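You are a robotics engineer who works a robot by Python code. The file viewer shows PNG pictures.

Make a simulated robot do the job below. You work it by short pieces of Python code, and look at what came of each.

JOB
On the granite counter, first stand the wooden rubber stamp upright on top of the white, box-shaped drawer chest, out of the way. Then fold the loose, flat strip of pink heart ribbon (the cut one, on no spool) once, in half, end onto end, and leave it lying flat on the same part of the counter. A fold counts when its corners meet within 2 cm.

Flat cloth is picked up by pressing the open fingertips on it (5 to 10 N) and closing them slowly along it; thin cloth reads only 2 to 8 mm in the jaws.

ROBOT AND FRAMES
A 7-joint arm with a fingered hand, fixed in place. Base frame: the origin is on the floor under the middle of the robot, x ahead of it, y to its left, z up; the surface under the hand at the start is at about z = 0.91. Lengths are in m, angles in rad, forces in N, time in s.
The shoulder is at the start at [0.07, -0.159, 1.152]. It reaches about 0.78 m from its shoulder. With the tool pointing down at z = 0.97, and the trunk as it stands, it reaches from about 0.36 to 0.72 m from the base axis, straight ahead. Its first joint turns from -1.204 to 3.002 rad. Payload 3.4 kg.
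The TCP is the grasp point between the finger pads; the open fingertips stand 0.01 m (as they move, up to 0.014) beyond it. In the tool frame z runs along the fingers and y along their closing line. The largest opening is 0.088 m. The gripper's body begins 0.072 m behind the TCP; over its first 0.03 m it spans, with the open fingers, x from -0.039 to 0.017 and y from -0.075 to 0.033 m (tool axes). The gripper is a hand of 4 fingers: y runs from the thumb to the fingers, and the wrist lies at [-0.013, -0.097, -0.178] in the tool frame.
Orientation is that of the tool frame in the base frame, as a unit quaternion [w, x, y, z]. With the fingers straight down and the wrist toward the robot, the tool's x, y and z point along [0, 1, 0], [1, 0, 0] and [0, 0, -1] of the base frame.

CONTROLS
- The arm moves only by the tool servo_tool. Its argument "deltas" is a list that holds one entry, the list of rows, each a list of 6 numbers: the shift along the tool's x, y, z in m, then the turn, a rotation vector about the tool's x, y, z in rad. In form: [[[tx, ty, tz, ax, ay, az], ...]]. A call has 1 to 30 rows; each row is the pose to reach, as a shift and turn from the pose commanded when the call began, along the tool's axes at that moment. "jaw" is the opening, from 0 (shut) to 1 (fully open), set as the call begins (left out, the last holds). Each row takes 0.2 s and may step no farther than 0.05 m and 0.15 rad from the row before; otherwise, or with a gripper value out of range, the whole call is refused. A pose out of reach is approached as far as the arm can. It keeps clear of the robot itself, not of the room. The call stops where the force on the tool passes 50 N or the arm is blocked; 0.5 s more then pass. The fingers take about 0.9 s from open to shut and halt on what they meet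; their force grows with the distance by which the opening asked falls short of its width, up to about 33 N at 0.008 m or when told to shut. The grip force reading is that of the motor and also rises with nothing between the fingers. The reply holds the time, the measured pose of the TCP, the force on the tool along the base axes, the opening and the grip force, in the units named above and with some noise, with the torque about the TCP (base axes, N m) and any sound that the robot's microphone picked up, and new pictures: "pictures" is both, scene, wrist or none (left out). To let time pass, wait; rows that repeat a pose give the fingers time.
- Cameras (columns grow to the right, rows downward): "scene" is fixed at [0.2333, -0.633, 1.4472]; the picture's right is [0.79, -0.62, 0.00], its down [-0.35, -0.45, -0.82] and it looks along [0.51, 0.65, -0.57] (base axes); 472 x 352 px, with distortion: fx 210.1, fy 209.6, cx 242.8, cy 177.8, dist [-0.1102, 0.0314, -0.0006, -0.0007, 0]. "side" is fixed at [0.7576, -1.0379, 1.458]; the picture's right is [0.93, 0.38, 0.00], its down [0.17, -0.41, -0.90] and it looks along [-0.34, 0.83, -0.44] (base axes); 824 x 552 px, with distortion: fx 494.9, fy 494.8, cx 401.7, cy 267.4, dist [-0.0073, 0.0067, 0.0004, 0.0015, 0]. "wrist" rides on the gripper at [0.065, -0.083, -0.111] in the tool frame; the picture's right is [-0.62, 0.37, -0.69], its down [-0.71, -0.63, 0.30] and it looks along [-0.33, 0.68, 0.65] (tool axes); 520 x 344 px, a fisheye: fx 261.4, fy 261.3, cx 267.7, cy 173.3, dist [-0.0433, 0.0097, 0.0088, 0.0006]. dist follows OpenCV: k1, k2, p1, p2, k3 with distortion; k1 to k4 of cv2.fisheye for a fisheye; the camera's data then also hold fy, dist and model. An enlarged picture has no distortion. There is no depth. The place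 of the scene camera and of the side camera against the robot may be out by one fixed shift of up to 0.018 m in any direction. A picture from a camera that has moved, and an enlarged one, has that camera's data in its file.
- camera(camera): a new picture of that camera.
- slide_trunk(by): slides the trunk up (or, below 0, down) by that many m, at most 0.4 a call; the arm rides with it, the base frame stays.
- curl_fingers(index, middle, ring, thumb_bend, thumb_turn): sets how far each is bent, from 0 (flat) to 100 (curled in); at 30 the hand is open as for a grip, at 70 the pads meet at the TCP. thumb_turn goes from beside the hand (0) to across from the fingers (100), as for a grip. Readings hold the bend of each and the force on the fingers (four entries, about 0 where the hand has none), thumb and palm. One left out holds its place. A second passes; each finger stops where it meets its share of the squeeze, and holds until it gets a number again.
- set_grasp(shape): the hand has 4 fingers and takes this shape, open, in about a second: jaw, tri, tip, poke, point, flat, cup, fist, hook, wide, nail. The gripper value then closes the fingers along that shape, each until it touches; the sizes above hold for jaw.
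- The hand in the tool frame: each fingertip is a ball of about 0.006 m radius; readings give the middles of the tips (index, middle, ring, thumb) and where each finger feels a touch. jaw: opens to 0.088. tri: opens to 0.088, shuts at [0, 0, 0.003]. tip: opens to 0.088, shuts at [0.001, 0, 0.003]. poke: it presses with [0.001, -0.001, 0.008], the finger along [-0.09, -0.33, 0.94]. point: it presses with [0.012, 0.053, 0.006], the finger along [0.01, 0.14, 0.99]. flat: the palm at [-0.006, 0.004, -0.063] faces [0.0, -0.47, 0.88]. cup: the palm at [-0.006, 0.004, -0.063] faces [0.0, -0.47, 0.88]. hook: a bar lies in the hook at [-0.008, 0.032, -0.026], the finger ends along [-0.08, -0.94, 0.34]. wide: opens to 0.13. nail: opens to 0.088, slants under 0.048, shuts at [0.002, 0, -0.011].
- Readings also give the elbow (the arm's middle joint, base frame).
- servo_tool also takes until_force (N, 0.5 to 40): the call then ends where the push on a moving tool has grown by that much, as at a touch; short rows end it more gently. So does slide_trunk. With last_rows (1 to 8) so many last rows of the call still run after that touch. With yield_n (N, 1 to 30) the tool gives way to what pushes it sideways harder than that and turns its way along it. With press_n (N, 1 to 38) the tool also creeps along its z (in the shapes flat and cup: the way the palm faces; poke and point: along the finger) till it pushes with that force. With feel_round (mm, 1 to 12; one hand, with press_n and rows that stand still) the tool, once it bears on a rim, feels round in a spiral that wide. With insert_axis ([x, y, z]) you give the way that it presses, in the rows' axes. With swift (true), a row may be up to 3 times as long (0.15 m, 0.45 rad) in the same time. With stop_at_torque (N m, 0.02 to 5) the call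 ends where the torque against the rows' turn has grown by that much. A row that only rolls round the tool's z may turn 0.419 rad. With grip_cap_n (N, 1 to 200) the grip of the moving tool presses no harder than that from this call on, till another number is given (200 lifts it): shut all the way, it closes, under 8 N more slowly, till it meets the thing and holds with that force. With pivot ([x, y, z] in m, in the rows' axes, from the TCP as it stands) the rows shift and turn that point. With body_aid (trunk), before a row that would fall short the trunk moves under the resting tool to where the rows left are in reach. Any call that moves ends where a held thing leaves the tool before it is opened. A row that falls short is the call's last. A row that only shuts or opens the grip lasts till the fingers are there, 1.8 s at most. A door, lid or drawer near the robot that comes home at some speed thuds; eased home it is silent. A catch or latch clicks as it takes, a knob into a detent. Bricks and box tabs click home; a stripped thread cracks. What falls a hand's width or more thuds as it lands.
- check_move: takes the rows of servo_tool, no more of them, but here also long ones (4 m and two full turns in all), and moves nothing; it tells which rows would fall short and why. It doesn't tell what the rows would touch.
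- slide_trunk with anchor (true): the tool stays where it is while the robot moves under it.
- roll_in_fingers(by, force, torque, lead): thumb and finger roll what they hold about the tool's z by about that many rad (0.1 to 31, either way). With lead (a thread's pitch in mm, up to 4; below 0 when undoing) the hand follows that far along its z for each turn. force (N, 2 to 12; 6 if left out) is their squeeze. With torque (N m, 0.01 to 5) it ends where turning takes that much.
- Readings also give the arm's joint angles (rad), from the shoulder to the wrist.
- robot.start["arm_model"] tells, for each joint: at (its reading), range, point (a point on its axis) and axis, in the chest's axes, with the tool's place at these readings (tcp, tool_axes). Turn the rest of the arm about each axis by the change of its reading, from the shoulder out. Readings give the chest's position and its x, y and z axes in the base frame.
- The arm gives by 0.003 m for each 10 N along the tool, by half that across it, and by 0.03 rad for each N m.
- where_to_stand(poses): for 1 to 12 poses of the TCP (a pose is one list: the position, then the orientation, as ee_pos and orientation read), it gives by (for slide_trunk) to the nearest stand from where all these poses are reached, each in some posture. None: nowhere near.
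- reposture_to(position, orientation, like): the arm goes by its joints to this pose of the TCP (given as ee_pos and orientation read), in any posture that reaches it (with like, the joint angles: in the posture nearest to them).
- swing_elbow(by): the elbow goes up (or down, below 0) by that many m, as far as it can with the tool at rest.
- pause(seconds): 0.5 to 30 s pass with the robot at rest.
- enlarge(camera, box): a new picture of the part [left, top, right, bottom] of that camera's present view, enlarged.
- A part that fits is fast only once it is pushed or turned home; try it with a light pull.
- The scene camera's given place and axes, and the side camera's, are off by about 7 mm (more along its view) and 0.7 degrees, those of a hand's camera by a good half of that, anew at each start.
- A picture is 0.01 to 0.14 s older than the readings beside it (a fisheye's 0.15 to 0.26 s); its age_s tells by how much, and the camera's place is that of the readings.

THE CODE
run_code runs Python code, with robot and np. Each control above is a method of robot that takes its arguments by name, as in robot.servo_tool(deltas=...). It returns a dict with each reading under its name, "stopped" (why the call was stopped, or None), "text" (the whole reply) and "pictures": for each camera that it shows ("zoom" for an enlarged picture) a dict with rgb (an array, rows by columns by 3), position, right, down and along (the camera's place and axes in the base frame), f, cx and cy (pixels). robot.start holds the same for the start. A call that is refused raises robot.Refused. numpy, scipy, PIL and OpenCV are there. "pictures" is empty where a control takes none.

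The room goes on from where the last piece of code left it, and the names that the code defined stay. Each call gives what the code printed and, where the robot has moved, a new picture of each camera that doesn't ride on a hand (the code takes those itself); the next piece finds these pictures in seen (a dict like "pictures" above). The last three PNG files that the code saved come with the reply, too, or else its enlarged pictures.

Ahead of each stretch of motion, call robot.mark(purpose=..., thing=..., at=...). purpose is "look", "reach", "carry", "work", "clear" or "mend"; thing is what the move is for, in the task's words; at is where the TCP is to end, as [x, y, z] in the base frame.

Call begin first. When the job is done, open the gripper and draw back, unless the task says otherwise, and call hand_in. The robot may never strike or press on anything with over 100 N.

Request:
begin()

```text
The code runs in /workdir/runs/start0.
clock: 0.0
ee_pos: [0.4555, -0.0392, 1.2928]
orientation: [0.0, 0.706, 0.708, 0.001]
contact_force: [-0.4, 0.3, 0.2]
torque: [-0.01, 0.03, 0.0]
opening: 0.0876
grip_force: 0.0
shape: jaw
bend: [30.0, 30.0, 30.0, 30.0, 97.0]
finger forces: [0.0, 0.1, 0.0, 0.1, 0.0, 0.0]
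fingertips: [[0.0049, 0.0493, 0.0023], [-0.0089, 0.0497, 0.0022], [-0.0232, 0.0502, 0.0], [0.0001, -0.0497, 0.0009]]
joint angles: [2.96, 0.356, 0.789, 1.585, -0.831, -1.203, 0.799]
elbow: [0.1392, -0.237, 1.4149]
trunk travel left (down, up): [-0.775, 0.065]
chest position: [0.0017, -0.0009, 1.1526]
chest axes: [[1.0, 0.0004, -0.0002], [-0.0004, 1.0, 0.0009], [0.0002, -0.0009, 1.0]]
at 0 s; pictures: scene, side
```

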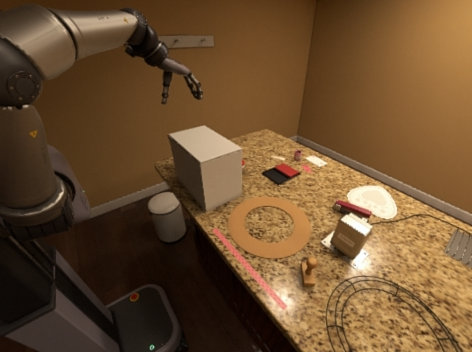

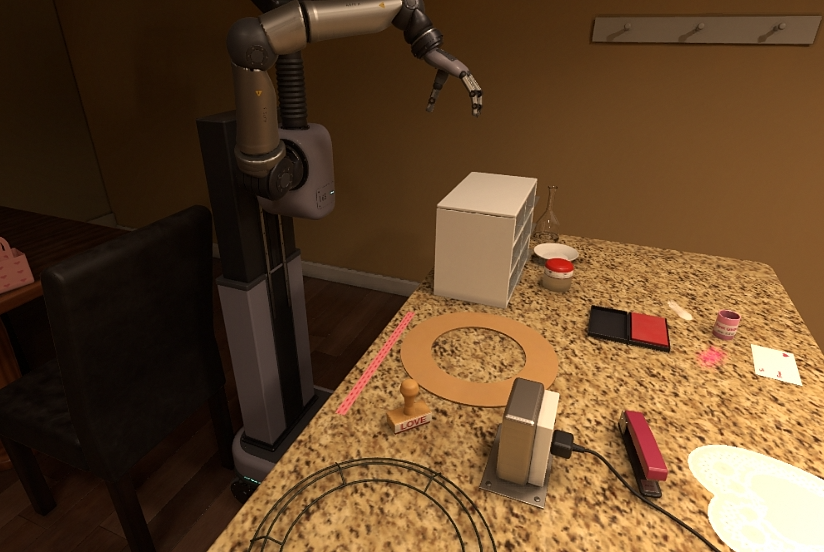

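```python
import numpy as np, cv2
from PIL import Image
print(robot.start.keys())
for k,v in robot.start.items():
    if k not in('pictures','text'): print(k,v)
for c,p in robot.start['pictures'].items():
    print(c,{k:(v if k!='rgb' else v.shape) for k,v in p.items()})
r=robot.enlarge(camera='side',box=[320,290,480,450]); z1=r['pictures']['zoom']; print({k:(v if k!='rgb' else v.shape) for k,v in z1.items()})
r=robot.enlarge(camera='scene',box=[195,210,335,320]); z2=r['pictures']['zoom']
r=robot.camera(camera='wrist'); w=r['pictures']['wrist'];print({k:(v if k!='rgb' else v.shape) for k,v in w.items()})
Image.fromarray(z1['rgb']).save('a.png');Image.fromarray(z2['rgb']).save('b.png');Image.fromarray(w['rgb']).save('c.png')
```

```text
dict_keys(['stopped', 'text', 'clock', 'ee_pos', 'orientation', 'contact_force', 'torque', 'opening', 'grip_force', 'shape', 'bend', 'finger forces', 'fingertips', 'joint angles', 'elbow', 'trunk travel left (down, up)', 'chest position', 'chest axes', 'pictures', 'arm_model'])
stopped None
clock 0.0
ee_pos [0.4555, -0.0392, 1.2928]
orientation [0.0, 0.706, 0.708, 0.001]
contact_force [-0.4, 0.3, 0.2]
torque [-0.01, 0.03, 0.0]
opening 0.0876
grip_force 0.0
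shape jaw
bend [30.0, 30.0, 30.0, 30.0, 97.0]
finger forces [0.0, 0.1, 0.0, 0.1, 0.0, 0.0]
fingertips [[0.0049, 0.0493, 0.0023], [-0.0089, 0.0497, 0.0022], [-0.0232, 0.0502, 0.0], [0.0001, -0.0497, 0.0009]]
joint angles [2.96, 0.356, 0.789, 1.585, -0.831, -1.203, 0.799]
elbow [0.1392, -0.237, 1.4149]
trunk travel left (down, up) [-0.775, 0.065]
chest position [0.0017, -0.0009, 1.1526]
chest axes [[1.0, 0.0004, -0.0002], [-0.0004, 1.0, 0.0009], [0.0002, -0.0009, 1.0]]
arm_model {'at': [2.96008, 0.35692, 0.78837, 1.58406, -0.83008, -1.20253, 0.79901], 'range': [[-1.15192, 2.96706], [-0.40143, 2.56563], [-2.56563, 2.56563], [0.03491, 2.51327], [-2.86234, 2.86234], [-2.00713, 2.00713], [-3.00197, 3.00197]], 'point': [[0.0697, -0.0912, 0.0004], [0.0697, -0.1578, 0.0004], [0.0839, -0.1871, 0.0778], [0.1381, -0.2363, 0.2616], [0.212, -0.1834, 0.2977], [0.3583, -0.0504, 0.3183], [0.3914, -0.0504, 0.2744]], 'axis': [[0.0, -1.0, 0.0009], [0.9836, -0.0002, -0.1804], [0.169, -0.3486, 0.9219], [-0.6532, 0.6609, 0.3696], [0.7358, 0.6692, 0.1037], [0.5727, -0.6967, 0.432], [0.6021, -0.0002, -0.7985]], 'slides': [False, False, False, False, False, False, False], 'tcp': [0.4552, -0.0379, 0.1405], 'tool_axes': [[-0.0007, 1.0, -0.0007], [1.0, 0.0007, 0.0003], [0.0003, -0.0007, -1.0]]}
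scene {'position': array([ 0.2333, -0.633 ,  1.4472]), 'right': array([ 0.7872, -0.6167,  0.    ]), 'down': array([-0.3489, -0.4454, -0.8246]), 'along': array([ 0.5085,  0.6491, -0.5658]), 'f': 210.1, 'cx': 242.8, 'cy': 177.8, 'fy': 209.6, 'dist': array([-0.1102,  0.0314, -0.0006, -0.0007,  0.    ]), 'model': 'radial', 'age_s': 0.105, 'rgb': (352, 472, 3)}
wrist {'position': array([0.3728, 0.0257, 1.4034]), 'right': array([ 0.37  , -0.6209,  0.6911]), 'down': array([-0.6296, -0.7146, -0.3047]), 'along': array([ 0.6831, -0.3224, -0.6553]), 'f': 261.4, 'cx': 267.7, 'cy': 173.3, 'fy': 261.3, 'dist': array([-0.0433,  0.0097,  0.0088,  0.0006]), 'model': 'fisheye', 'age_s': 0.159, 'rgb': (344, 520, 3)}
side {'position': array([ 0.7576, -1.0379,  1.458 ]), 'right': array([0.9264, 0.3766, 0.    ]), 'down': array([ 0.1666, -0.4098, -0.8968]), 'along': array([-0.3378,  0.8308, -0.4424]), 'f': 494.9, 'cx': 401.7, 'cy': 267.4, 'fy': 494.8, 'dist': array([-0.0073,  0.0067,  0.0004,  0.0015,  0.    ]), 'model': 'radial', 'age_s': 0.1, 'rgb': (552, 824, 3)}
{'position': array([ 0.7576, -1.0379,  1.458 ]), 'right': array([0.9264, 0.3766, 0.    ]), 'down': array([ 0.1666, -0.4098, -0.8968]), 'along': array([-0.3378,  0.8308, -0.4424]), 'f': 1696.3, 'cx': 418.2, 'cy': -77.4, 'age_s': 0.1, 'rgb': (549, 824, 3)}
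{'position': array([0.3728, 0.0257, 1.4034]), 'right': array([ 0.37  , -0.6209,  0.6911]), 'down': array([-0.6296, -0.7146, -0.3047]), 'along': array([ 0.6831, -0.3224, -0.6553]), 'f': 261.4, 'cx': 267.7, 'cy': 173.3, 'fy': 261.3, 'dist': array([-0.0433,  0.0097,  0.0088,  0.0006]), 'model': 'fisheye', 'age_s': 0.159, 'rgb': (344, 520, 3)}
at 0 s; pictures: a.png, b.png, c.png
```

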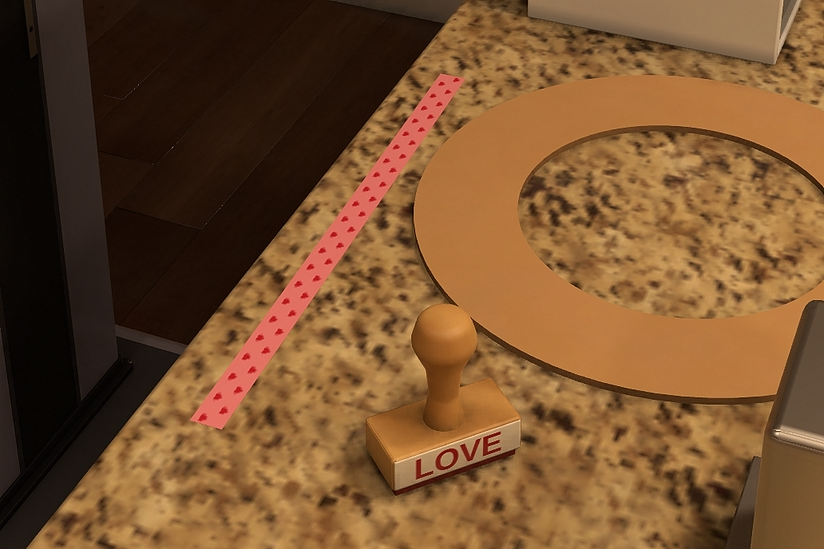

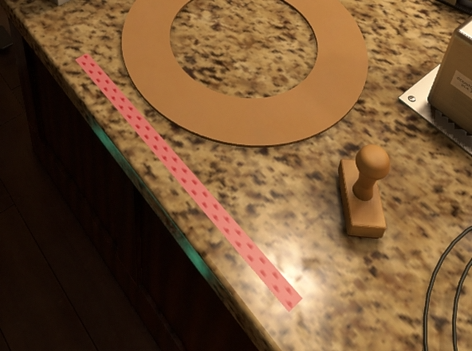

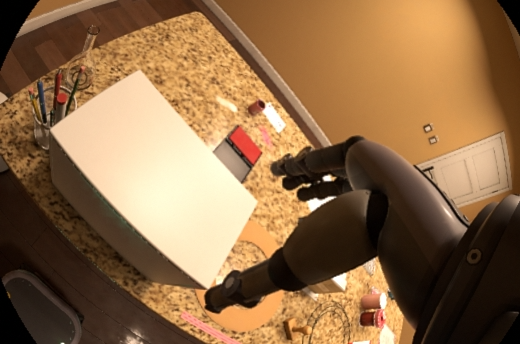

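```python
from scipy.spatial.transform import Rotation as Rot
def ray(p,uv):
    u,v=uv
    if 'dist' in p and p.get('dist') is not None and np.any(p['dist']):
        K=np.array([[p['f'],0,p['cx']],[0,p.get('fy',p['f']),p['cy']],[0,0,1.]])
        pt=np.array([[[u,v]]],float)
        if p.get('model')=='fisheye': x,y=cv2.fisheye.undistortPoints(pt,K,np.array(p['dist'],float))[0,0]
        else: x,y=cv2.undistortPoints(pt,K,np.array(p['dist'],float))[0,0]
    else:
        x=(u-p['cx'])/p['f'];y=(v-p['cy'])/p.get('fy',p['f'])
    d=x*np.array(p['right'])+y*np.array(p['down'])+np.array(p['along'])
    return np.array(p['position'],float),d/np.linalg.norm(d)
def onz(p,uv,z):
    o,d=ray(p,uv);return o+d*(z-o[2])/d[2]
def tri(*obs):
    A=np.zeros((3,3));b=np.zeros(3);rs=[]
    for p,uv in obs:
        o,d=ray(p,uv);M=np.eye(3)-np.outer(d,d);A+=M;b+=M@o;rs.append((o,M))
    X=np.linalg.solve(A,b)
    return X.round(4),[round(float(np.linalg.norm(M@(X-o))),4) for o,M in rs]
def proj(p,X):
    X=np.atleast_2d(np.array(X,float))-np.array(p['position'])
    C=np.stack([X@np.array(p['right']),X@np.array(p['down']),X@np.array(p['along'])],1)
    K=np.array([[p['f'],0,p['cx']],[0,p.get('fy',p['f']),p['cy']],[0,0,1.]])
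    if p.get('model')=='fisheye': return cv2.fisheye.projectPoints(C[None],np.zeros(3),np.zeros(3),K,np.array(p['dist'],float))[0][0]
    return cv2.projectPoints(C,np.zeros(3),np.zeros(3),K,np.array(p.get('dist',np.zeros(5)),float))[0][:,0]
def zoom(cam,box,fn=None):
    z=robot.enlarge(camera=cam,box=box)['pictures']['zoom']
    if fn: save(z,fn)
    return z
def save(z,fn,s=1):
    im=Image.fromarray(z['rgb'])
    if s!=1: im=im.resize((int(im.width*s),int(im.height*s)),Image.BICUBIC)
    im.save(fn)
np.set_printoptions(precision=4,suppress=True)
S0=robot.start['pictures']
zs=zoom('side',[400,160,610,300+15],'a.png')
zc=zoom('scene',[150,115,280,215],'b.png')
zw=zoom('wrist',[30,50,300,300],'c.png')
for z in(zs,zc,zw):print({k:(v if k!='rgb' else v.shape) for k,v in z.items()})
# ribbon corners
print('far L',tri((z1,(440,74)),(z2,(76,60))))
print('far R',tri((z1,(464,77)),(z2,(87,53.5))))
print('near L',tri((z1,(191,420)),(z2,(291,311))))
print('near R',tri((z1,(222,429)),(z2,(302,299))))
print('knob',tri((z1,(444,336)),(z2,(372.5,161))))
```

```text
{'position': array([ 0.7576, -1.0379,  1.458 ]), 'right': array([0.9264, 0.3766, 0.    ]), 'down': array([ 0.1666, -0.4098, -0.8968]), 'along': array([-0.3378,  0.8308, -0.4424]), 'f': 1752.8, 'cx': 46.3, 'cy': 380.7, 'age_s': 0.1, 'rgb': (549, 824, 3)}
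{'position': array([ 0.2333, -0.633 ,  1.4472]), 'right': array([ 0.7872, -0.6167,  0.    ]), 'down': array([-0.3489, -0.4454, -0.8246]), 'along': array([ 0.5085,  0.6491, -0.5658]), 'f': 715.2, 'cx': 334.4, 'cy': 220.4, 'age_s': 0.105, 'rgb': (351, 472, 3)}
{'position': array([0.3728, 0.0257, 1.4034]), 'right': array([ 0.37  , -0.6209,  0.6911]), 'down': array([-0.6296, -0.7146, -0.3047]), 'along': array([ 0.6831, -0.3224, -0.6553]), 'f': 307.2, 'cx': 477.8, 'cy': 255.4, 'age_s': 0.159, 'rgb': (520, 520, 3)}
far L (array([ 0.4384, -0.2116,  0.9215]), [0.0036, 0.0036])
far R (array([ 0.4532, -0.2106,  0.9218]), [0.003, 0.003])
near L (array([ 0.441 , -0.5267,  0.9155]), [0.0031, 0.0031])
near R (array([ 0.4555, -0.5254,  0.9136]), [0.0025, 0.0025])
knob (array([ 0.5539, -0.5041,  0.9812]), [0.0018, 0.0018])
at 0 s; pictures: a.png, b.png, c.png
```

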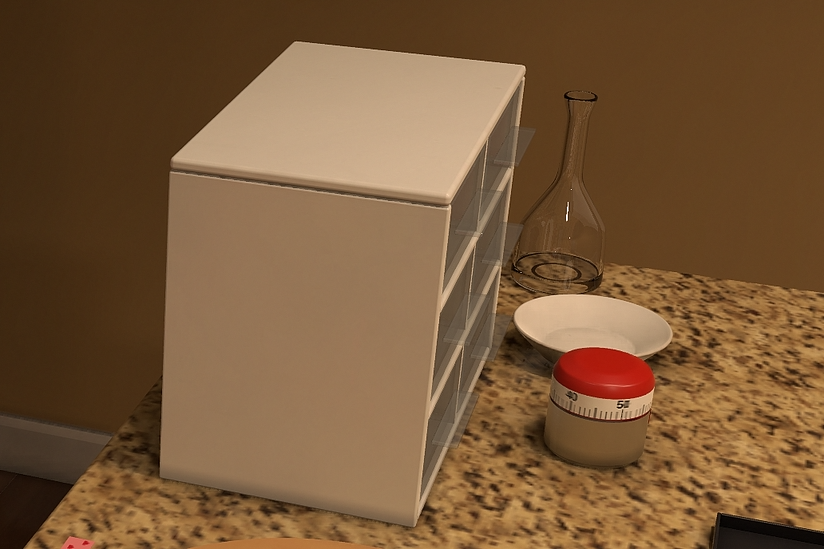

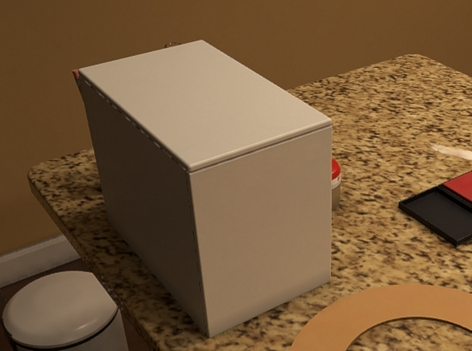

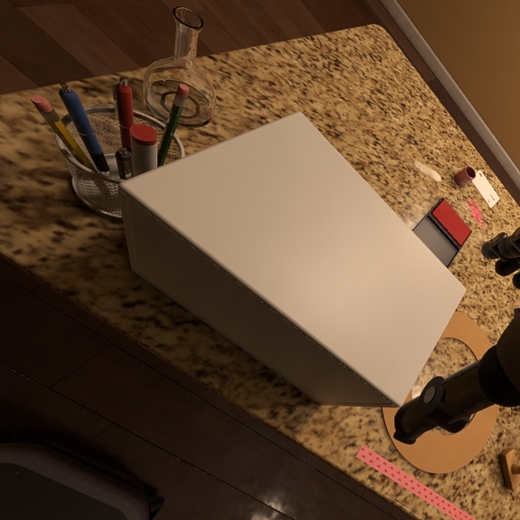

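```python
C={'A':((171,160),(190,166),(402,404)),'B':((450,197),(331,120),(465,290)),'C':((525,66),(202,40),(300,113)),'D':((296,42),(79,69),(121,183))}
for k,(a,b,c) in C.items():
    print(k,tri((zs,a),(zc,b),(zw,c)),tri((zs,a),(zc,b)),tri((zs,a),(zw,c)),tri((zc,b),(zw,c)))
print('bottom', tri((zs,(161,477)),(zc,(209,336))),tri((zs,(416,527)),(zc,(331,281))))
z3=zoom('side',[370,365,460,445],'a.png')
z4=zoom('scene',[280,245,340,300],'b.png')
z5=zoom('wrist',[170,270,330,344],'c.png')
for z in(z3,z4,z5):print({k:(v if k!='rgb' else v.shape) for k,v in z.items()})
```

```text
A (array([ 0.4628, -0.1234,  1.1271]), [0.0005, 0.0081, 0.0082]) (array([ 0.4666, -0.1315,  1.132 ]), [0.0024, 0.0024]) (array([ 0.4584, -0.1207,  1.1248]), [0.0035, 0.0035]) (array([ 0.4625, -0.1234,  1.1276]), [0.0082, 0.0082])
B (array([ 0.6198, -0.1251,  1.1237]), [0.0041, 0.0076, 0.0113]) (array([ 0.6236, -0.1294,  1.1292]), [0.0007, 0.0007]) (array([ 0.6161, -0.1221,  1.1213]), [0.0073, 0.0073]) (array([ 0.6182, -0.1263,  1.1225]), [0.0094, 0.0094])
C (array([0.6213, 0.1397, 1.1263]), [0.0034, 0.0108, 0.0138]) (array([0.6252, 0.1284, 1.1341]), [0.0019, 0.0019]) (array([0.6173, 0.1435, 1.1219]), [0.0081, 0.0081]) (array([0.6198, 0.1385, 1.1255]), [0.0122, 0.0122])
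D (array([0.4646, 0.1377, 1.1307]), [0.0028, 0.0102, 0.0123]) (array([0.4706, 0.1272, 1.1355]), [0.0029, 0.0029]) (array([0.4598, 0.1426, 1.1252]), [0.0065, 0.0065]) (array([0.4618, 0.134 , 1.1347]), [0.011, 0.011])
bottom (array([ 0.4659, -0.1242,  0.9229]), [0.004, 0.004]) (array([ 0.6247, -0.1271,  0.9218]), [0.0015, 0.0015])
{'position': array([ 0.7576, -1.0379,  1.458 ]), 'right': array([0.9264, 0.3766, 0.    ]), 'down': array([ 0.1666, -0.4098, -0.8968]), 'along': array([-0.3378,  0.8308, -0.4424]), 'f': 3392.6, 'cx': 321.2, 'cy': -669.2, 'age_s': 0.1, 'rgb': (549, 824, 3)}
{'position': array([ 0.2333, -0.633 ,  1.4472]), 'right': array([ 0.7872, -0.6167,  0.    ]), 'down': array([-0.3489, -0.4454, -0.8246]), 'along': array([ 0.5085,  0.6491, -0.5658]), 'f': 1194.4, 'cx': -165.3, 'cy': -389.2, 'age_s': 0.105, 'rgb': (351, 472, 3)}
{'position': array([0.3728, 0.0257, 1.4034]), 'right': array([ 0.37  , -0.6209,  0.6911]), 'down': array([-0.6296, -0.7146, -0.3047]), 'along': array([ 0.6831, -0.3224, -0.6553]), 'f': 672.2, 'cx': 322.5, 'cy': -153.5, 'age_s': 0.159, 'rgb': (520, 520, 3)}
at 0 s; pictures: a.png, b.png, c.png
```

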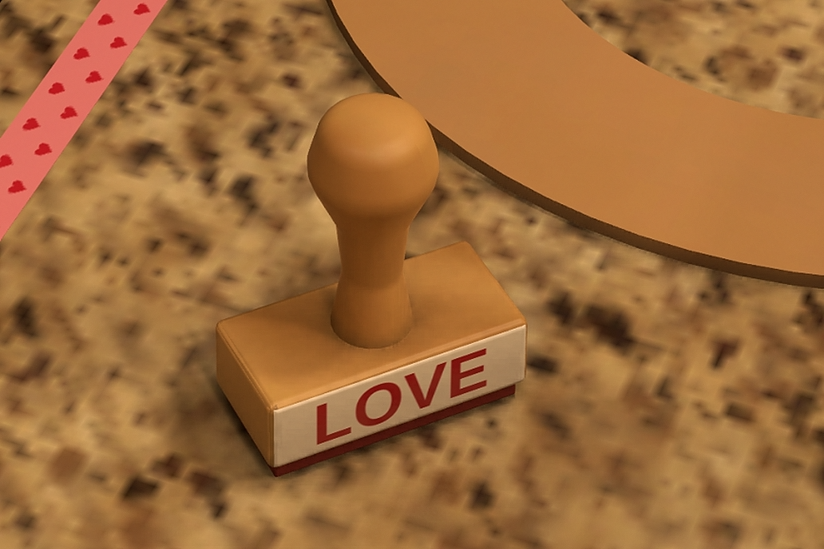

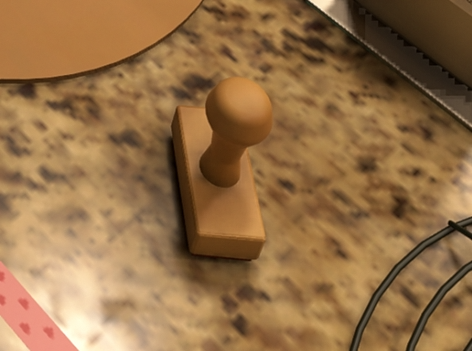

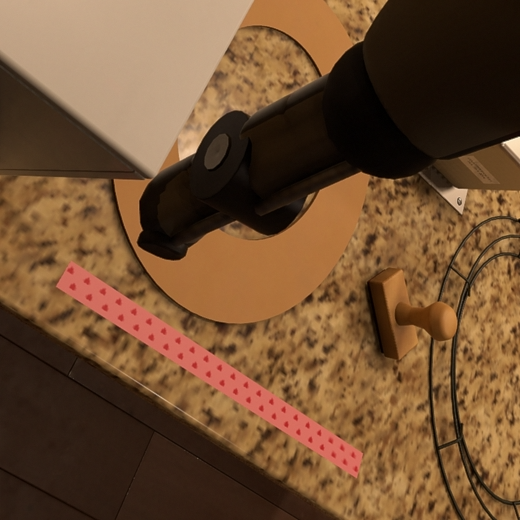

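```python
def Rq(q): return Rot.from_quat([q[1],q[2],q[3],q[0]]).as_matrix()
def tips_w(r): return np.array(r['ee_pos'])+np.array(r['fingertips'])@Rq(r['orientation']).T
T0=tips_w(robot.start)
z6=zoom('side',[410,50,510,125]);z7=zoom('scene',[145,60,215,112]);z8=zoom('wrist',[190,130,370,320])
def draw(z,pts,fn,s=1,col=(0,255,0)):
    im=cv2.resize(z['rgb'],None,fx=s,fy=s,interpolation=cv2.INTER_CUBIC) if s!=1 else z['rgb'].copy()
    im=np.ascontiguousarray(im)
    for u,v in proj(z,pts):
        if abs(u)<5000 and abs(v)<5000: cv2.circle(im,(int(round((u+.5)*s-.5)),int(round((v+.5)*s-.5))),2,col,-1)
    Image.fromarray(im).save(fn)
def bright(z,g=0.6):
    y=dict(z);y['rgb']=(255*(z['rgb']/255.)**g).astype(np.uint8);return y
draw(bright(z6),T0,'a.png');draw(bright(z7),T0,'b.png',2);draw(bright(z8),T0,'c.png',2)
print(proj(z6,T0),proj(z7,T0),proj(z8,T0),z6['f'],z7['f'],z8['f'])
```

```text
[[509.9781 486.7407]
 [498.5521 494.4664]
 [487.1979 494.6339]
 [164.2727 462.7618]] [[311.6831 274.7323]
 [325.6324 280.2231]
 [340.098  281.4242]
 [110.4617 309.4027]] [[248.2523  87.2751]
 [275.711  118.3544]
 [307.9622 147.0901]
 [ 95.0326 414.6042]] 3614.0 1275.2 601.9
at 0 s; pictures: a.png, b.png, c.png
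```

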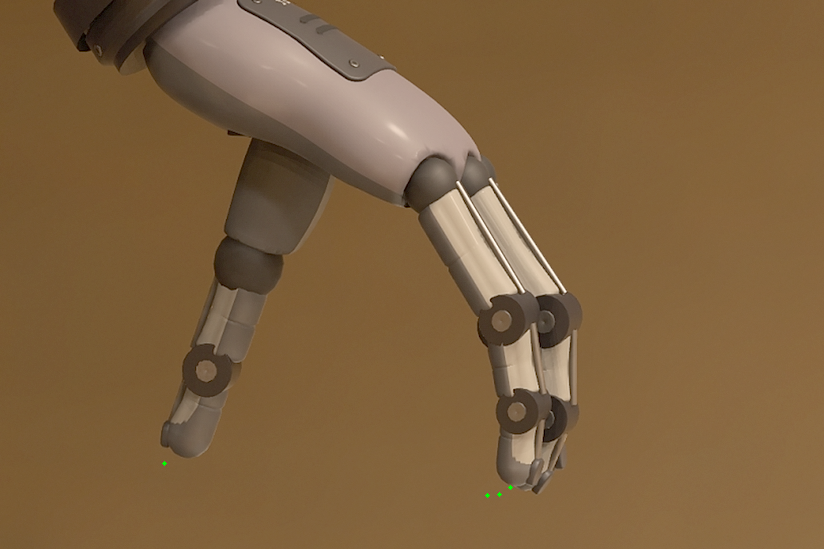

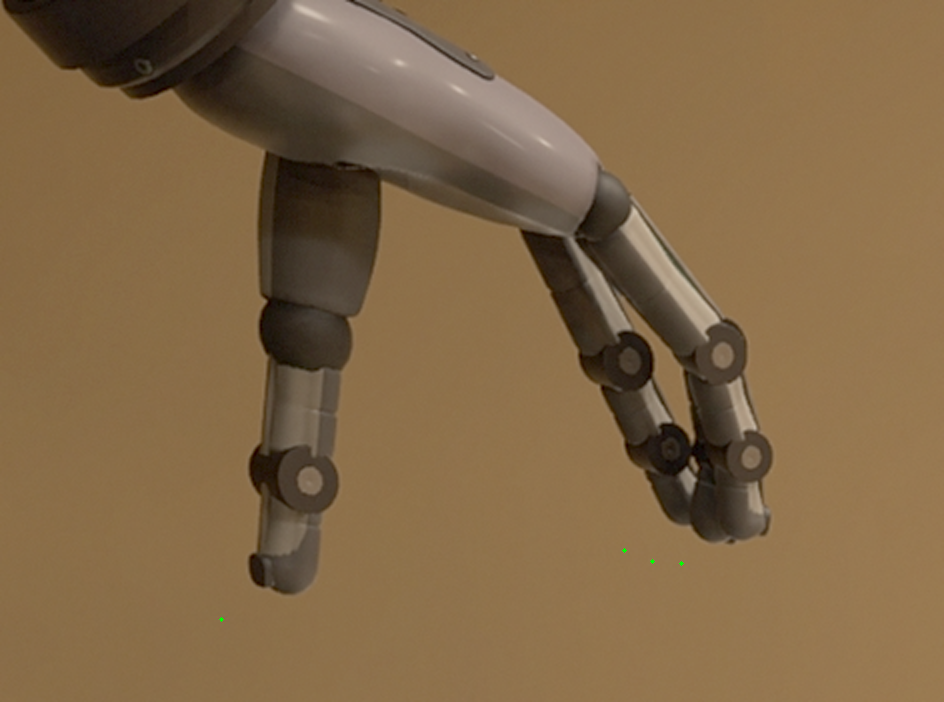

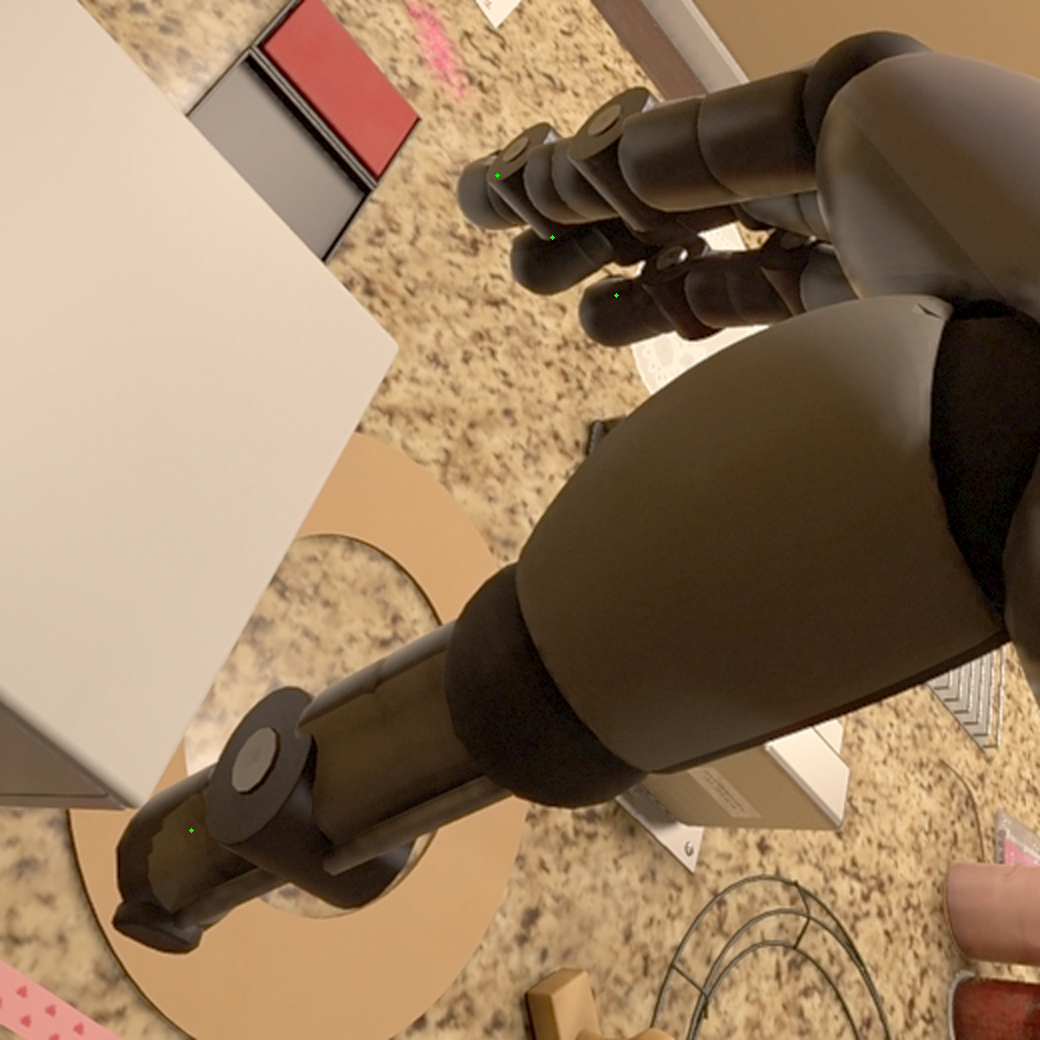

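```python
from scipy.optimize import least_squares
def tag(z,cam,r=None):
    z['cam']=cam
    if cam=='wrist': z['Rt']=Rq((r or robot.start)['orientation'])
    return z
for z in(z1,zs,z3,z6):tag(z,'side')
for z in(z2,zc,z4,z7):tag(z,'scene')
for z in(zw,z5,z8):tag(z,'wrist')
OBS=[] # (pic,name,uv,sigma_px)
KNOWN={}
def ob(z,n,uv,s=1.5):OBS.append((z,n,uv,s))
for k,(a,b,c) in C.items(): ob(zs,k,a,2.5);ob(zc,k,b,1.5);ob(zw,k,c,1.2)
ob(zs,'Ab',(161,477),3);ob(zc,'Ab',(209,336),2);ob(zs,'Bb',(416,527),3);ob(zc,'Bb',(331,281),2)
for n,a,b,c in[('fL',(440,74),(76,60),(56,286)),('fR',(464,77),(87,53.5),(71,262)),('nL',(191,420),(291,311),(358,477)),('nR',(222,429),(302,299),(363,453))]:
    ob(z1,n,a,1.2);ob(z2,n,b,1);ob(z5,n,c,1)
ob(z3,'knob',(373,160),2);ob(z4,'knob',(239,110),1.2);ob(z5,'knob',(440,321),1.5)
ob(z3,'sL',(217,324),3);ob(z4,'sL',(196,236),2);ob(z3,'sF',(273,407),3);ob(z4,'sF',(265,240),2);ob(z3,'sB',(466,241),3);ob(z4,'sB',(177,107),2)
for i,n in enumerate(['i0','m0','r0','t0']):KNOWN[n]=T0[i]
ob(z6,'t0',(189,438),4);ob(z6,'r0',(516,466),4)
for n,uv in zip(['i0','m0','r0','t0'],[(339,250),(356.5,259.5),(371.5,257.5),(147,284.5)]):ob(z7,n,uv,2.5)
for n,uv in zip(['i0','m0','r0','t0'],[(246,97),(273,130),(307,156),(89,430)]):ob(z8,n,uv,3 if n!='t0' else 8)
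CAL=np.zeros(21)
def cor(z,cal=None):
    cal=CAL if cal is None else cal
    y=dict(z);c=z['cam'];i={'scene':0,'side':6,'wrist':12}[c]
    t=cal[i:i+3];w=cal[i+3:i+6]
    if c=='wrist': t=z['Rt']@t;w=z['Rt']@w
    else: t=t+cal[18:21]
    R=Rot.from_rotvec(w).as_matrix()
    y['position']=np.array(z['position'])+t
    for k in('right','down','along'):y[k]=R@np.array(z[k])
    return y
PLANE=['fL','fR','nL','nR','Ab','Bb'];ZT=[0.91,0.006]
def solve(verbose=True):
    global CAL,PT
    names=sorted({o[1] for o in OBS if o[1] not in KNOWN})
    x0=[tri(*[(cor(o[0]),o[2]) for o in OBS if o[1]==n])[0] for n in names]
    x0=np.r_[CAL,ZT[0],np.ravel(x0)]
    sig=np.r_[[.005]*3,[.008]*3,[.005]*3,[.008]*3,[.003]*3,[.005]*3,[.008]*3]
    def f(x,full=False):
        cal=x[:21];P=dict(KNOWN);P.update({n:x[22+3*i:25+3*i] for i,n in enumerate(names)})
        cache={};res=[]
        for z,n,uv,s in OBS:
            if id(z) not in cache:cache[id(z)]=cor(z,cal)
            res.append((proj(cache[id(z)],P[n])[0]-uv)/s)
        if full:return P,res
        return np.r_[np.ravel(res),cal/sig,[(P[n][2]-x[21])/.0007 for n in PLANE if n in P],(x[21]-ZT[0])/ZT[1]]
    s=least_squares(f,x0,x_scale=0.01,loss='soft_l1',f_scale=2);CAL=s.x[:21];PT,res=f(s.x,True)
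    cov=np.sqrt(np.diag(np.linalg.inv(s.jac.T@s.jac)))
    if verbose:
        print('cal',CAL.reshape(-1,3),'table',s.x[21],cov[21])
        for i,n in enumerate(names):print(n,PT[n],cov[22+3*i:25+3*i])
        print('bad',[(o[0]['cam'],o[1],r.round(1)) for o,r in zip(OBS,res) if np.abs(r).max()>1.5])
solve()
```

```text
cal [[-0.0026 -0.0037  0.0009]
 [-0.0089 -0.0019  0.0138]
 [-0.0003  0.0034 -0.0024]
 [-0.0025  0.0017 -0.0004]
 [ 0.0027  0.0013 -0.003 ]
 [ 0.001   0.003   0.0039]
 [-0.0078 -0.0008 -0.0036]] table 0.9101538558546067 0.0023638717971156253
A [ 0.4567 -0.1225  1.1197] [0.0012 0.0014 0.0015]
Ab [ 0.4546 -0.1204  0.9101] [0.002  0.003  0.0025]
B [ 0.6137 -0.1225  1.118 ] [0.0015 0.0017 0.0016]
Bb [ 0.6147 -0.123   0.9101] [0.0023 0.0031 0.0025]
C [0.6143 0.1445 1.1191] [0.0018 0.0021 0.0019]
D [0.4575 0.1464 1.1196] [0.0013 0.0021 0.0019]
fL [ 0.4274 -0.2093  0.9099] [0.0016 0.0017 0.0023]
fR [ 0.4424 -0.2091  0.9105] [0.0016 0.0017 0.0023]
knob [ 0.5456 -0.5067  0.9753] [0.0022 0.0029 0.0021]
nL [ 0.4325 -0.5304  0.9105] [0.0023 0.0031 0.0025]
nR [ 0.4474 -0.5295  0.9098] [0.0023 0.0031 0.0025]
sB [ 0.5554 -0.4747  0.9298] [0.0022 0.0029 0.0025]
sF [ 0.5354 -0.5388  0.9306] [0.0024 0.0032 0.0025]
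sL [ 0.5138 -0.5194  0.9293] [0.0023 0.0031 0.0025]
bad []
at 0 s; pictures: none, as the robot has not moved
```

```python
R0=np.array([[0,1,0],[1,0,0],[0,0,-1.]]).T
def Ryaw(deg,tilt=0): return Rot.from_euler('x',tilt,degrees=True).as_matrix()@Rot.from_euler('z',deg,degrees=True).as_matrix()@R0
def quat(R):
    q=Rot.from_matrix(R).as_quat();return [float(q[3]),float(q[0]),float(q[1]),float(q[2])]
cmdP=np.array(robot.start['ee_pos']);cmdR=Rq(robot.start['orientation']);last=robot.start
def rows_of(poses,P=None,R=None):
    P=cmdP if P is None else P;R=cmdR if R is None else R
    return [[float(v) for v in np.r_[R.T@(np.array(p)-P),Rot.from_matrix(R.T@r).as_rotvec()]] for p,r in poses]
def bez(ctrl,R1,n,Ra=None,ease=True,rot_span=(0,1)):
    from math import comb
    Ra=cmdR if Ra is None else Ra
    ctrl=np.array(ctrl,float);m=len(ctrl)-1
    u=np.linspace(0,1,400);B=sum(comb(m,i)*np.outer(u**i*(1-u)**(m-i),ctrl[i]) for i in range(m+1))
    L=np.r_[0,np.cumsum(np.linalg.norm(np.diff(B,axis=0),axis=1))]
    t=np.arange(1,n+1)/n
    s=(0.75*(1-np.cos(np.pi*t))/2+0.25*t) if ease else t
    rv=Rot.from_matrix(Ra.T@R1).as_rotvec();out=[]
    for si in s:
        p=np.array([np.interp(si*L[-1],L,B[:,k]) for k in range(3)]) if L[-1]>1e-9 else B[0]
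        a=np.clip((si-rot_span[0])/(rot_span[1]-rot_span[0]),0,1)
        out.append((p,Ra@Rot.from_rotvec(a*rv).as_matrix()))
    return out
def show(r):
    print({k:r.get(k) for k in('stopped','clock','ee_pos','orientation','contact_force','opening','grip_force','finger forces','fingertips','joint angles','elbow','trunk travel left (down, up)')})
def go(poses,**kw):
    global cmdP,cmdR,last
    r=robot.servo_tool(deltas=[rows_of(poses)],**kw);last=r
    if r['stopped'] or 'press_n' in kw: cmdP=np.array(r['ee_pos']);cmdR=Rq(r['orientation']) if r['stopped'] else poses[-1][1]
    else: cmdP,cmdR=np.array(poses[-1][0],float),poses[-1][1]
    print(r['text']);return r
K=PT['knob']
p1=bez([cmdP,[0.48,-0.3,1.29],[K[0],K[1],1.22],[K[0],K[1],1.05]],Ryaw(-20),18)
print(robot.check_move(deltas=[rows_of(p1+[(np.array([K[0],K[1],0.97]),Ryaw(-20)),(np.array([K[0],K[1],1.1]),Ryaw(-20)),(np.array([0.54,-0.25,1.24]),Ryaw(-10)),(np.array([0.535,0,1.24]),Ryaw(0)),(np.array([0.535,0,1.18]),Ryaw(0))])])['text'])
for nm,ps in {'stamp':[([K[0],K[1],0.97],Ryaw(-20)),([0.535,0,1.18],Ryaw(0))],'mid-90':[([0.437,-0.37,0.915],Ryaw(-89)),([0.44,-0.53,1.09],Ryaw(-89)),([0.44,-0.53,0.915],Ryaw(-89))],'mid+90':[([0.437,-0.37,0.915],Ryaw(91)),([0.435,-0.21,1.09],Ryaw(91))],'N+90':[([0.44,-0.52,0.915],Ryaw(91))]}.items():
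    print(nm,robot.where_to_stand(poses=[list(map(float,p))+quat(R) for p,R in ps])['text'])
sd=cor(tag(dict(S0['side']),'side'));sc=cor(tag(dict(S0['scene']),'scene'))
print('sharpener base',[onz(sd,uv,0.912) for uv in[(480,487),(545,506),(499,428)]])
print('edge',[onz(cor(z1),uv,0.91) for uv in[(455,8),(300,198),(150,400),(40,530)]])
print('ring',[onz(cor(z1),uv,0.913) for uv in[(414,208),(425,165),(425,255),(460,300)]])
```

```text
every row is in reach
fingertips at the last pose, as now bent (base frame): [[0.584, 0.005, 1.178], [0.585, -0.009, 1.177], [0.585, -0.023, 1.18], [0.485, 0.0, 1.179]]
stamp by: 0.0
mid-90 by: 0.0
mid+90 by: 0.0
N+90 by: None
sharpener base [array([ 0.6735, -0.5824,  0.912 ]), array([ 0.7553, -0.5797,  0.912 ]), array([ 0.6741, -0.4698,  0.912 ])]
edge [array([ 0.4062, -0.1297,  0.91  ]), array([ 0.4037, -0.3577,  0.91  ]), array([ 0.4081, -0.5256,  0.91  ]), array([ 0.4051, -0.611 ,  0.91  ])]
ring [array([ 0.4661, -0.3469,  0.913 ]), array([ 0.4566, -0.3074,  0.913 ]), array([ 0.4867, -0.3823,  0.913 ]), array([ 0.5161, -0.4092,  0.913 ])]
at 0 s; pictures: scene, side
```

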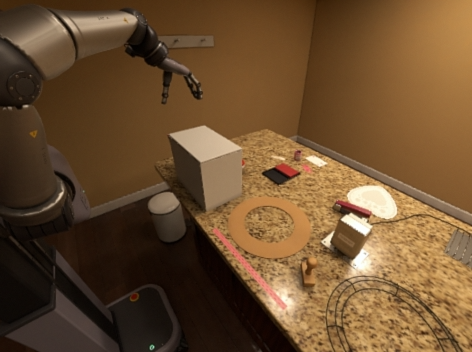

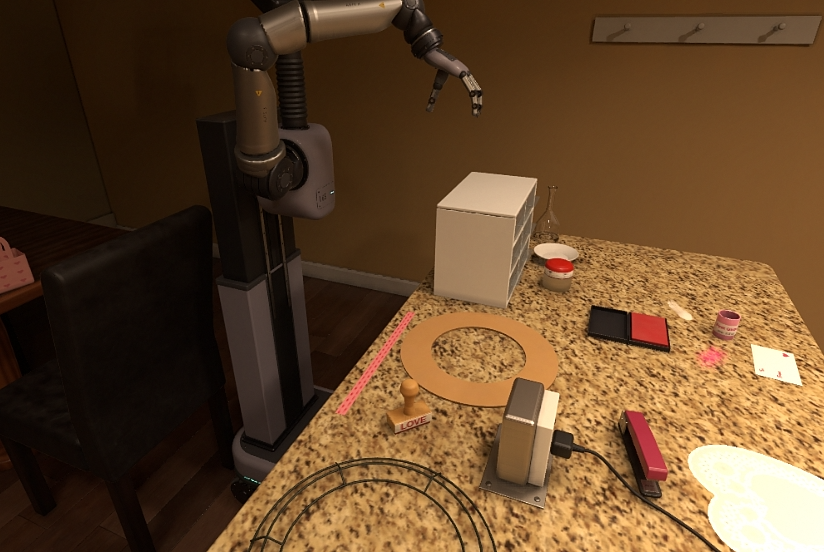

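```python
robot.mark(purpose='reach',thing='wooden rubber stamp',at=[float(K[0]),float(K[1]),0.973])
r=robot.set_grasp(shape='tri');print(r['fingertips'])
p1=bez([cmdP,[0.48,-0.3,1.29],[K[0],K[1],1.22],[K[0],K[1],1.03]],Ryaw(-20),19)
r=go(p1,jaw=0.7)
w1=tag(robot.camera(camera='wrist')['pictures']['wrist'],'wrist',r)
Kp=proj(cor(w1),K)[0];print(Kp)
wz1=tag(zoom('wrist',[int(Kp[0]-110),max(0,min(344-220,int(Kp[1]-110))),int(Kp[0]+110),max(0,min(344-220,int(Kp[1]-110)))+220]),'wrist',r)
sz1=tag(zoom('side',[340,290,480,440]),'side')
pts=np.vstack([tips_w(r),[PT[n] for n in('knob','sL','sF','sB','nL','nR','fL','fR')]])
draw(cor(w1),pts,'a.png',2);draw(cor(wz1),pts,'b.png',1.5);draw(cor(sz1),pts,'c.png')
```

```text
[[0.0067, 0.0492, 0.0027], [-0.0067, 0.0501, 0.0031], [-0.0206, -0.0056, -0.0418], [0.0001, -0.0497, 0.0009]]
clock: 6.2
ee_pos: [0.5449, -0.5067, 1.029]
orientation: [0.0, 0.819, 0.574, -0.001]
contact_force: [-0.2, -0.2, -0.3]
torque: [0.0, 0.0, 0.0]
opening: 0.064
grip_force: 0.1
shape: tri
bend: [42.0, 42.0, 95.0, 41.0, 99.0]
finger forces: [0.0, 0.1, 0.1, 0.0, 0.0, 0.1]
fingertips: [[0.0069, 0.0371, 0.004], [-0.0075, 0.0364, 0.0042], [-0.0208, -0.0058, -0.0462], [-0.0001, -0.038, 0.0032]]
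joint angles: [2.334, 1.236, 0.71, 1.21, -1.478, -0.908, 0.272]
elbow: [0.164, -0.4152, 1.2123]
joints allow a turn about the tool's z of: [1.571, -0.873]
trunk travel left (down, up): [-0.775, 0.065]
chest position: [0.0011, -0.0024, 1.1517]
chest axes: [[1.0, 0.0, -0.0005], [0.0, 1.0, 0.002], [0.0005, -0.002, 1.0]]
[209.8199 238.8986]
at 6 s; pictures: scene, side, a.png, b.png, c.png
```

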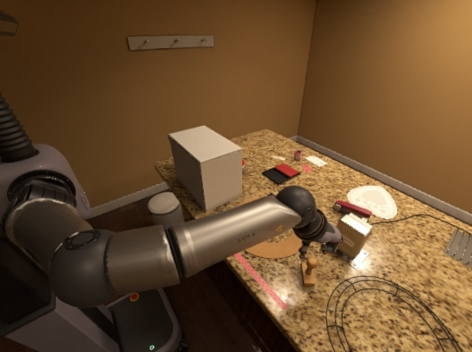

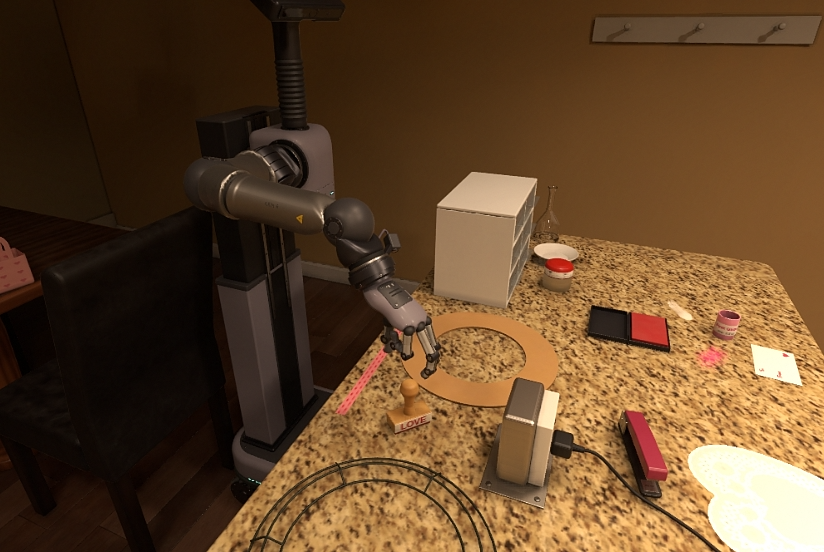

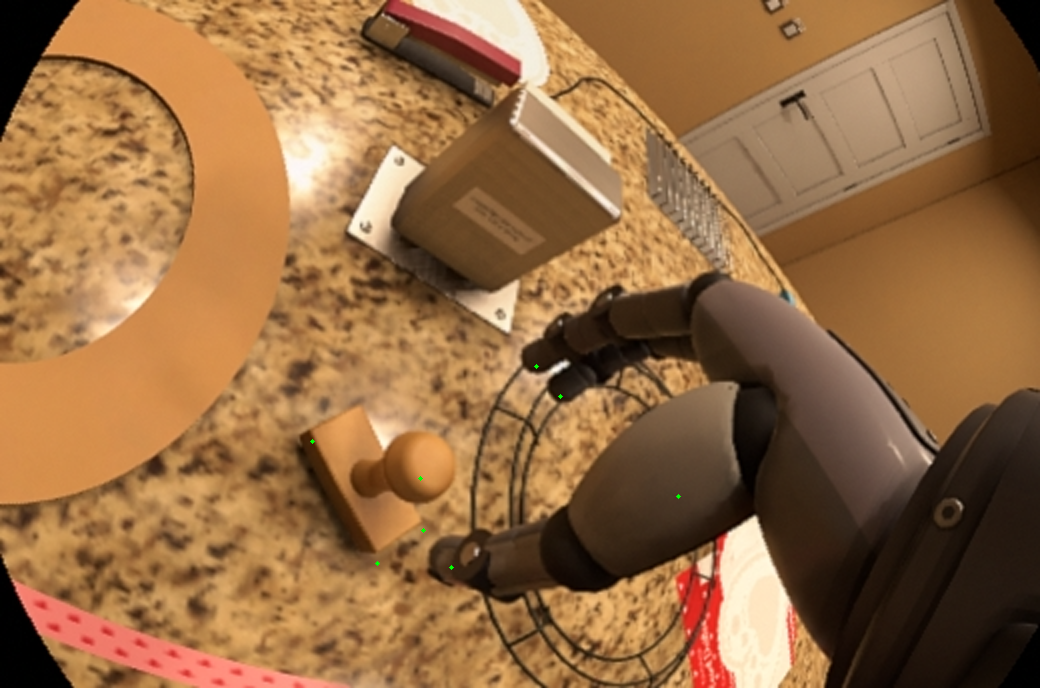

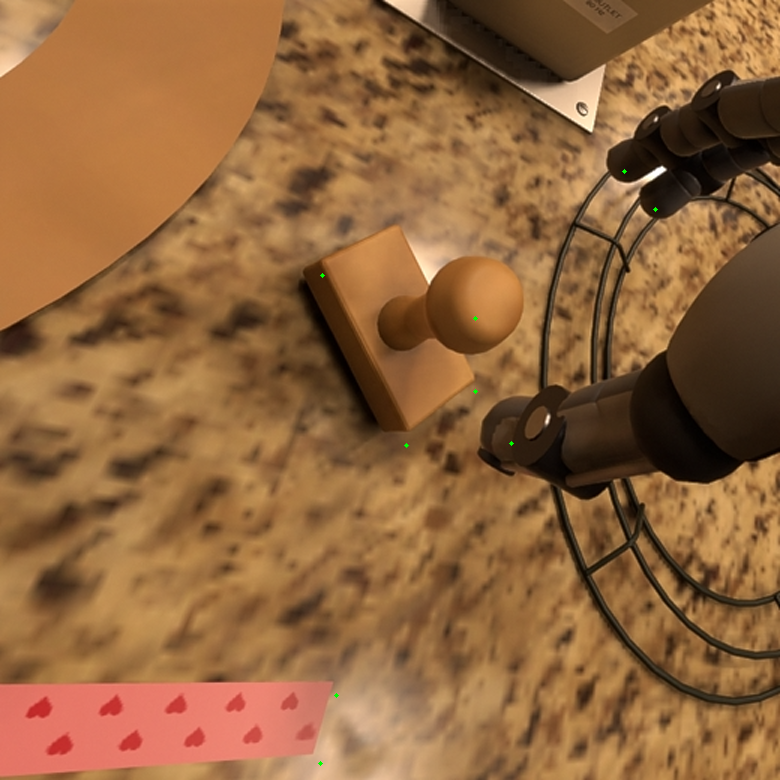

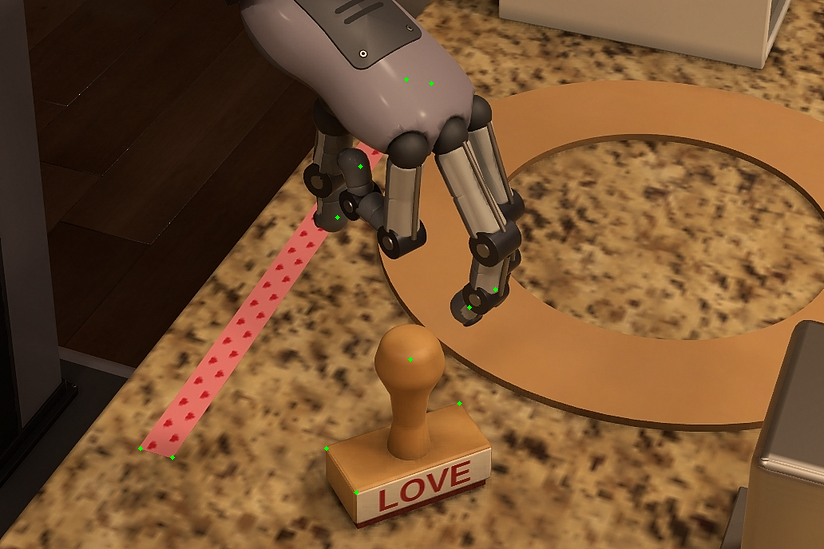

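```python
for p,rr in((S0['wrist'],robot.start),(w1,r),(wz1,r)):
    R=Rq(rr['orientation']);print(R.T@(p['position']-np.array(rr['ee_pos'])),R.T@p['right'],R.T@p['down'],R.T@p['along'],p['f'],p['cx'],p['cy'])
T1=tips_w(r)
for i,n in enumerate(['i1','m1','r1','t1']):KNOWN[n]=T1[i]
h=lambda u,v,s:((u+.5)/s-.5,(v+.5)/s-.5)
for n,uv,s in[('knob',(475,305),1),('sL',(405,430),1.5),('sF',(474,380),1.5),('sB',(318,265),2),('nR',(333,682),1),('nL',(314,753),1),('i1',(628,161),2),('m1',(661,197),2)]:ob(wz1,n,h(*uv,1.5),s)
ob(sz1,'m1',(465,308),3);ob(sz1,'t1',(329,216),3)
solve()
wz1b=tag(zoom('wrist',[190,130,370,320]),'wrist',r)
draw(cor(bright(wz1b)),np.vstack([T1,PT['knob']]),'a.png',2)
```

```text
[ 0.0653 -0.0824 -0.1106] [-0.621   0.3692 -0.6915] [-0.7132 -0.632   0.3028] [-0.3253  0.6813  0.6558] 261.4 267.7 173.3
[ 0.0667 -0.0816 -0.112 ] [-0.6208  0.3684 -0.6921] [-0.7139 -0.6304  0.3048] [-0.324   0.6832  0.6543] 261.4 267.7 173.3
[ 0.0667 -0.0816 -0.112 ] [-0.6208  0.3684 -0.6921] [-0.7139 -0.6304  0.3048] [-0.324   0.6832  0.6543] 431.5 416.2 98.5
cal [[-0.0024 -0.0046  0.0014]
 [-0.0095 -0.0027  0.0177]
 [ 0.0004  0.0051 -0.0031]
 [-0.0012  0.0001  0.0041]
 [ 0.0011  0.0004 -0.0015]
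 [-0.0019  0.0041 -0.0005]
 [-0.0051  0.0008 -0.0044]] table 0.9103426324793188 0.0011364571401057443
A [ 0.457  -0.1225  1.1199] [0.001  0.0012 0.0011]
Ab [ 0.4554 -0.1196  0.9104] [0.0018 0.0026 0.0013]
B [ 0.6137 -0.122   1.1184] [0.0012 0.0015 0.0012]
Bb [ 0.6153 -0.1214  0.9104] [0.0019 0.0027 0.0013]
C [0.613  0.1439 1.1197] [0.0016 0.0017 0.0017]
D [0.4565 0.1449 1.1201] [0.0012 0.0016 0.0017]
fL [ 0.4287 -0.209   0.9103] [0.0011 0.001  0.0012]
fR [ 0.4437 -0.2087  0.9109] [0.0011 0.001  0.0012]
knob [ 0.5479 -0.5053  0.9758] [0.0006 0.0007 0.0008]
nL [ 0.435  -0.5286  0.9103] [0.0008 0.0008 0.0012]
nR [ 0.4503 -0.5282  0.9099] [0.0008 0.0008 0.0012]
sB [ 0.5575 -0.4729  0.93  ] [0.0008 0.0009 0.0012]
sF [ 0.538  -0.5372  0.9309] [0.0008 0.0008 0.0011]
sL [ 0.5169 -0.5179  0.9297] [0.0008 0.0008 0.0012]
bad [('wrist', 'm0', array([ 0.6, -1.8])), ('wrist', 'i1', array([-0.7,  2. ])), ('wrist', 'm1', array([-1.5,  2.6]))]
at 6 s; pictures: a.png
```

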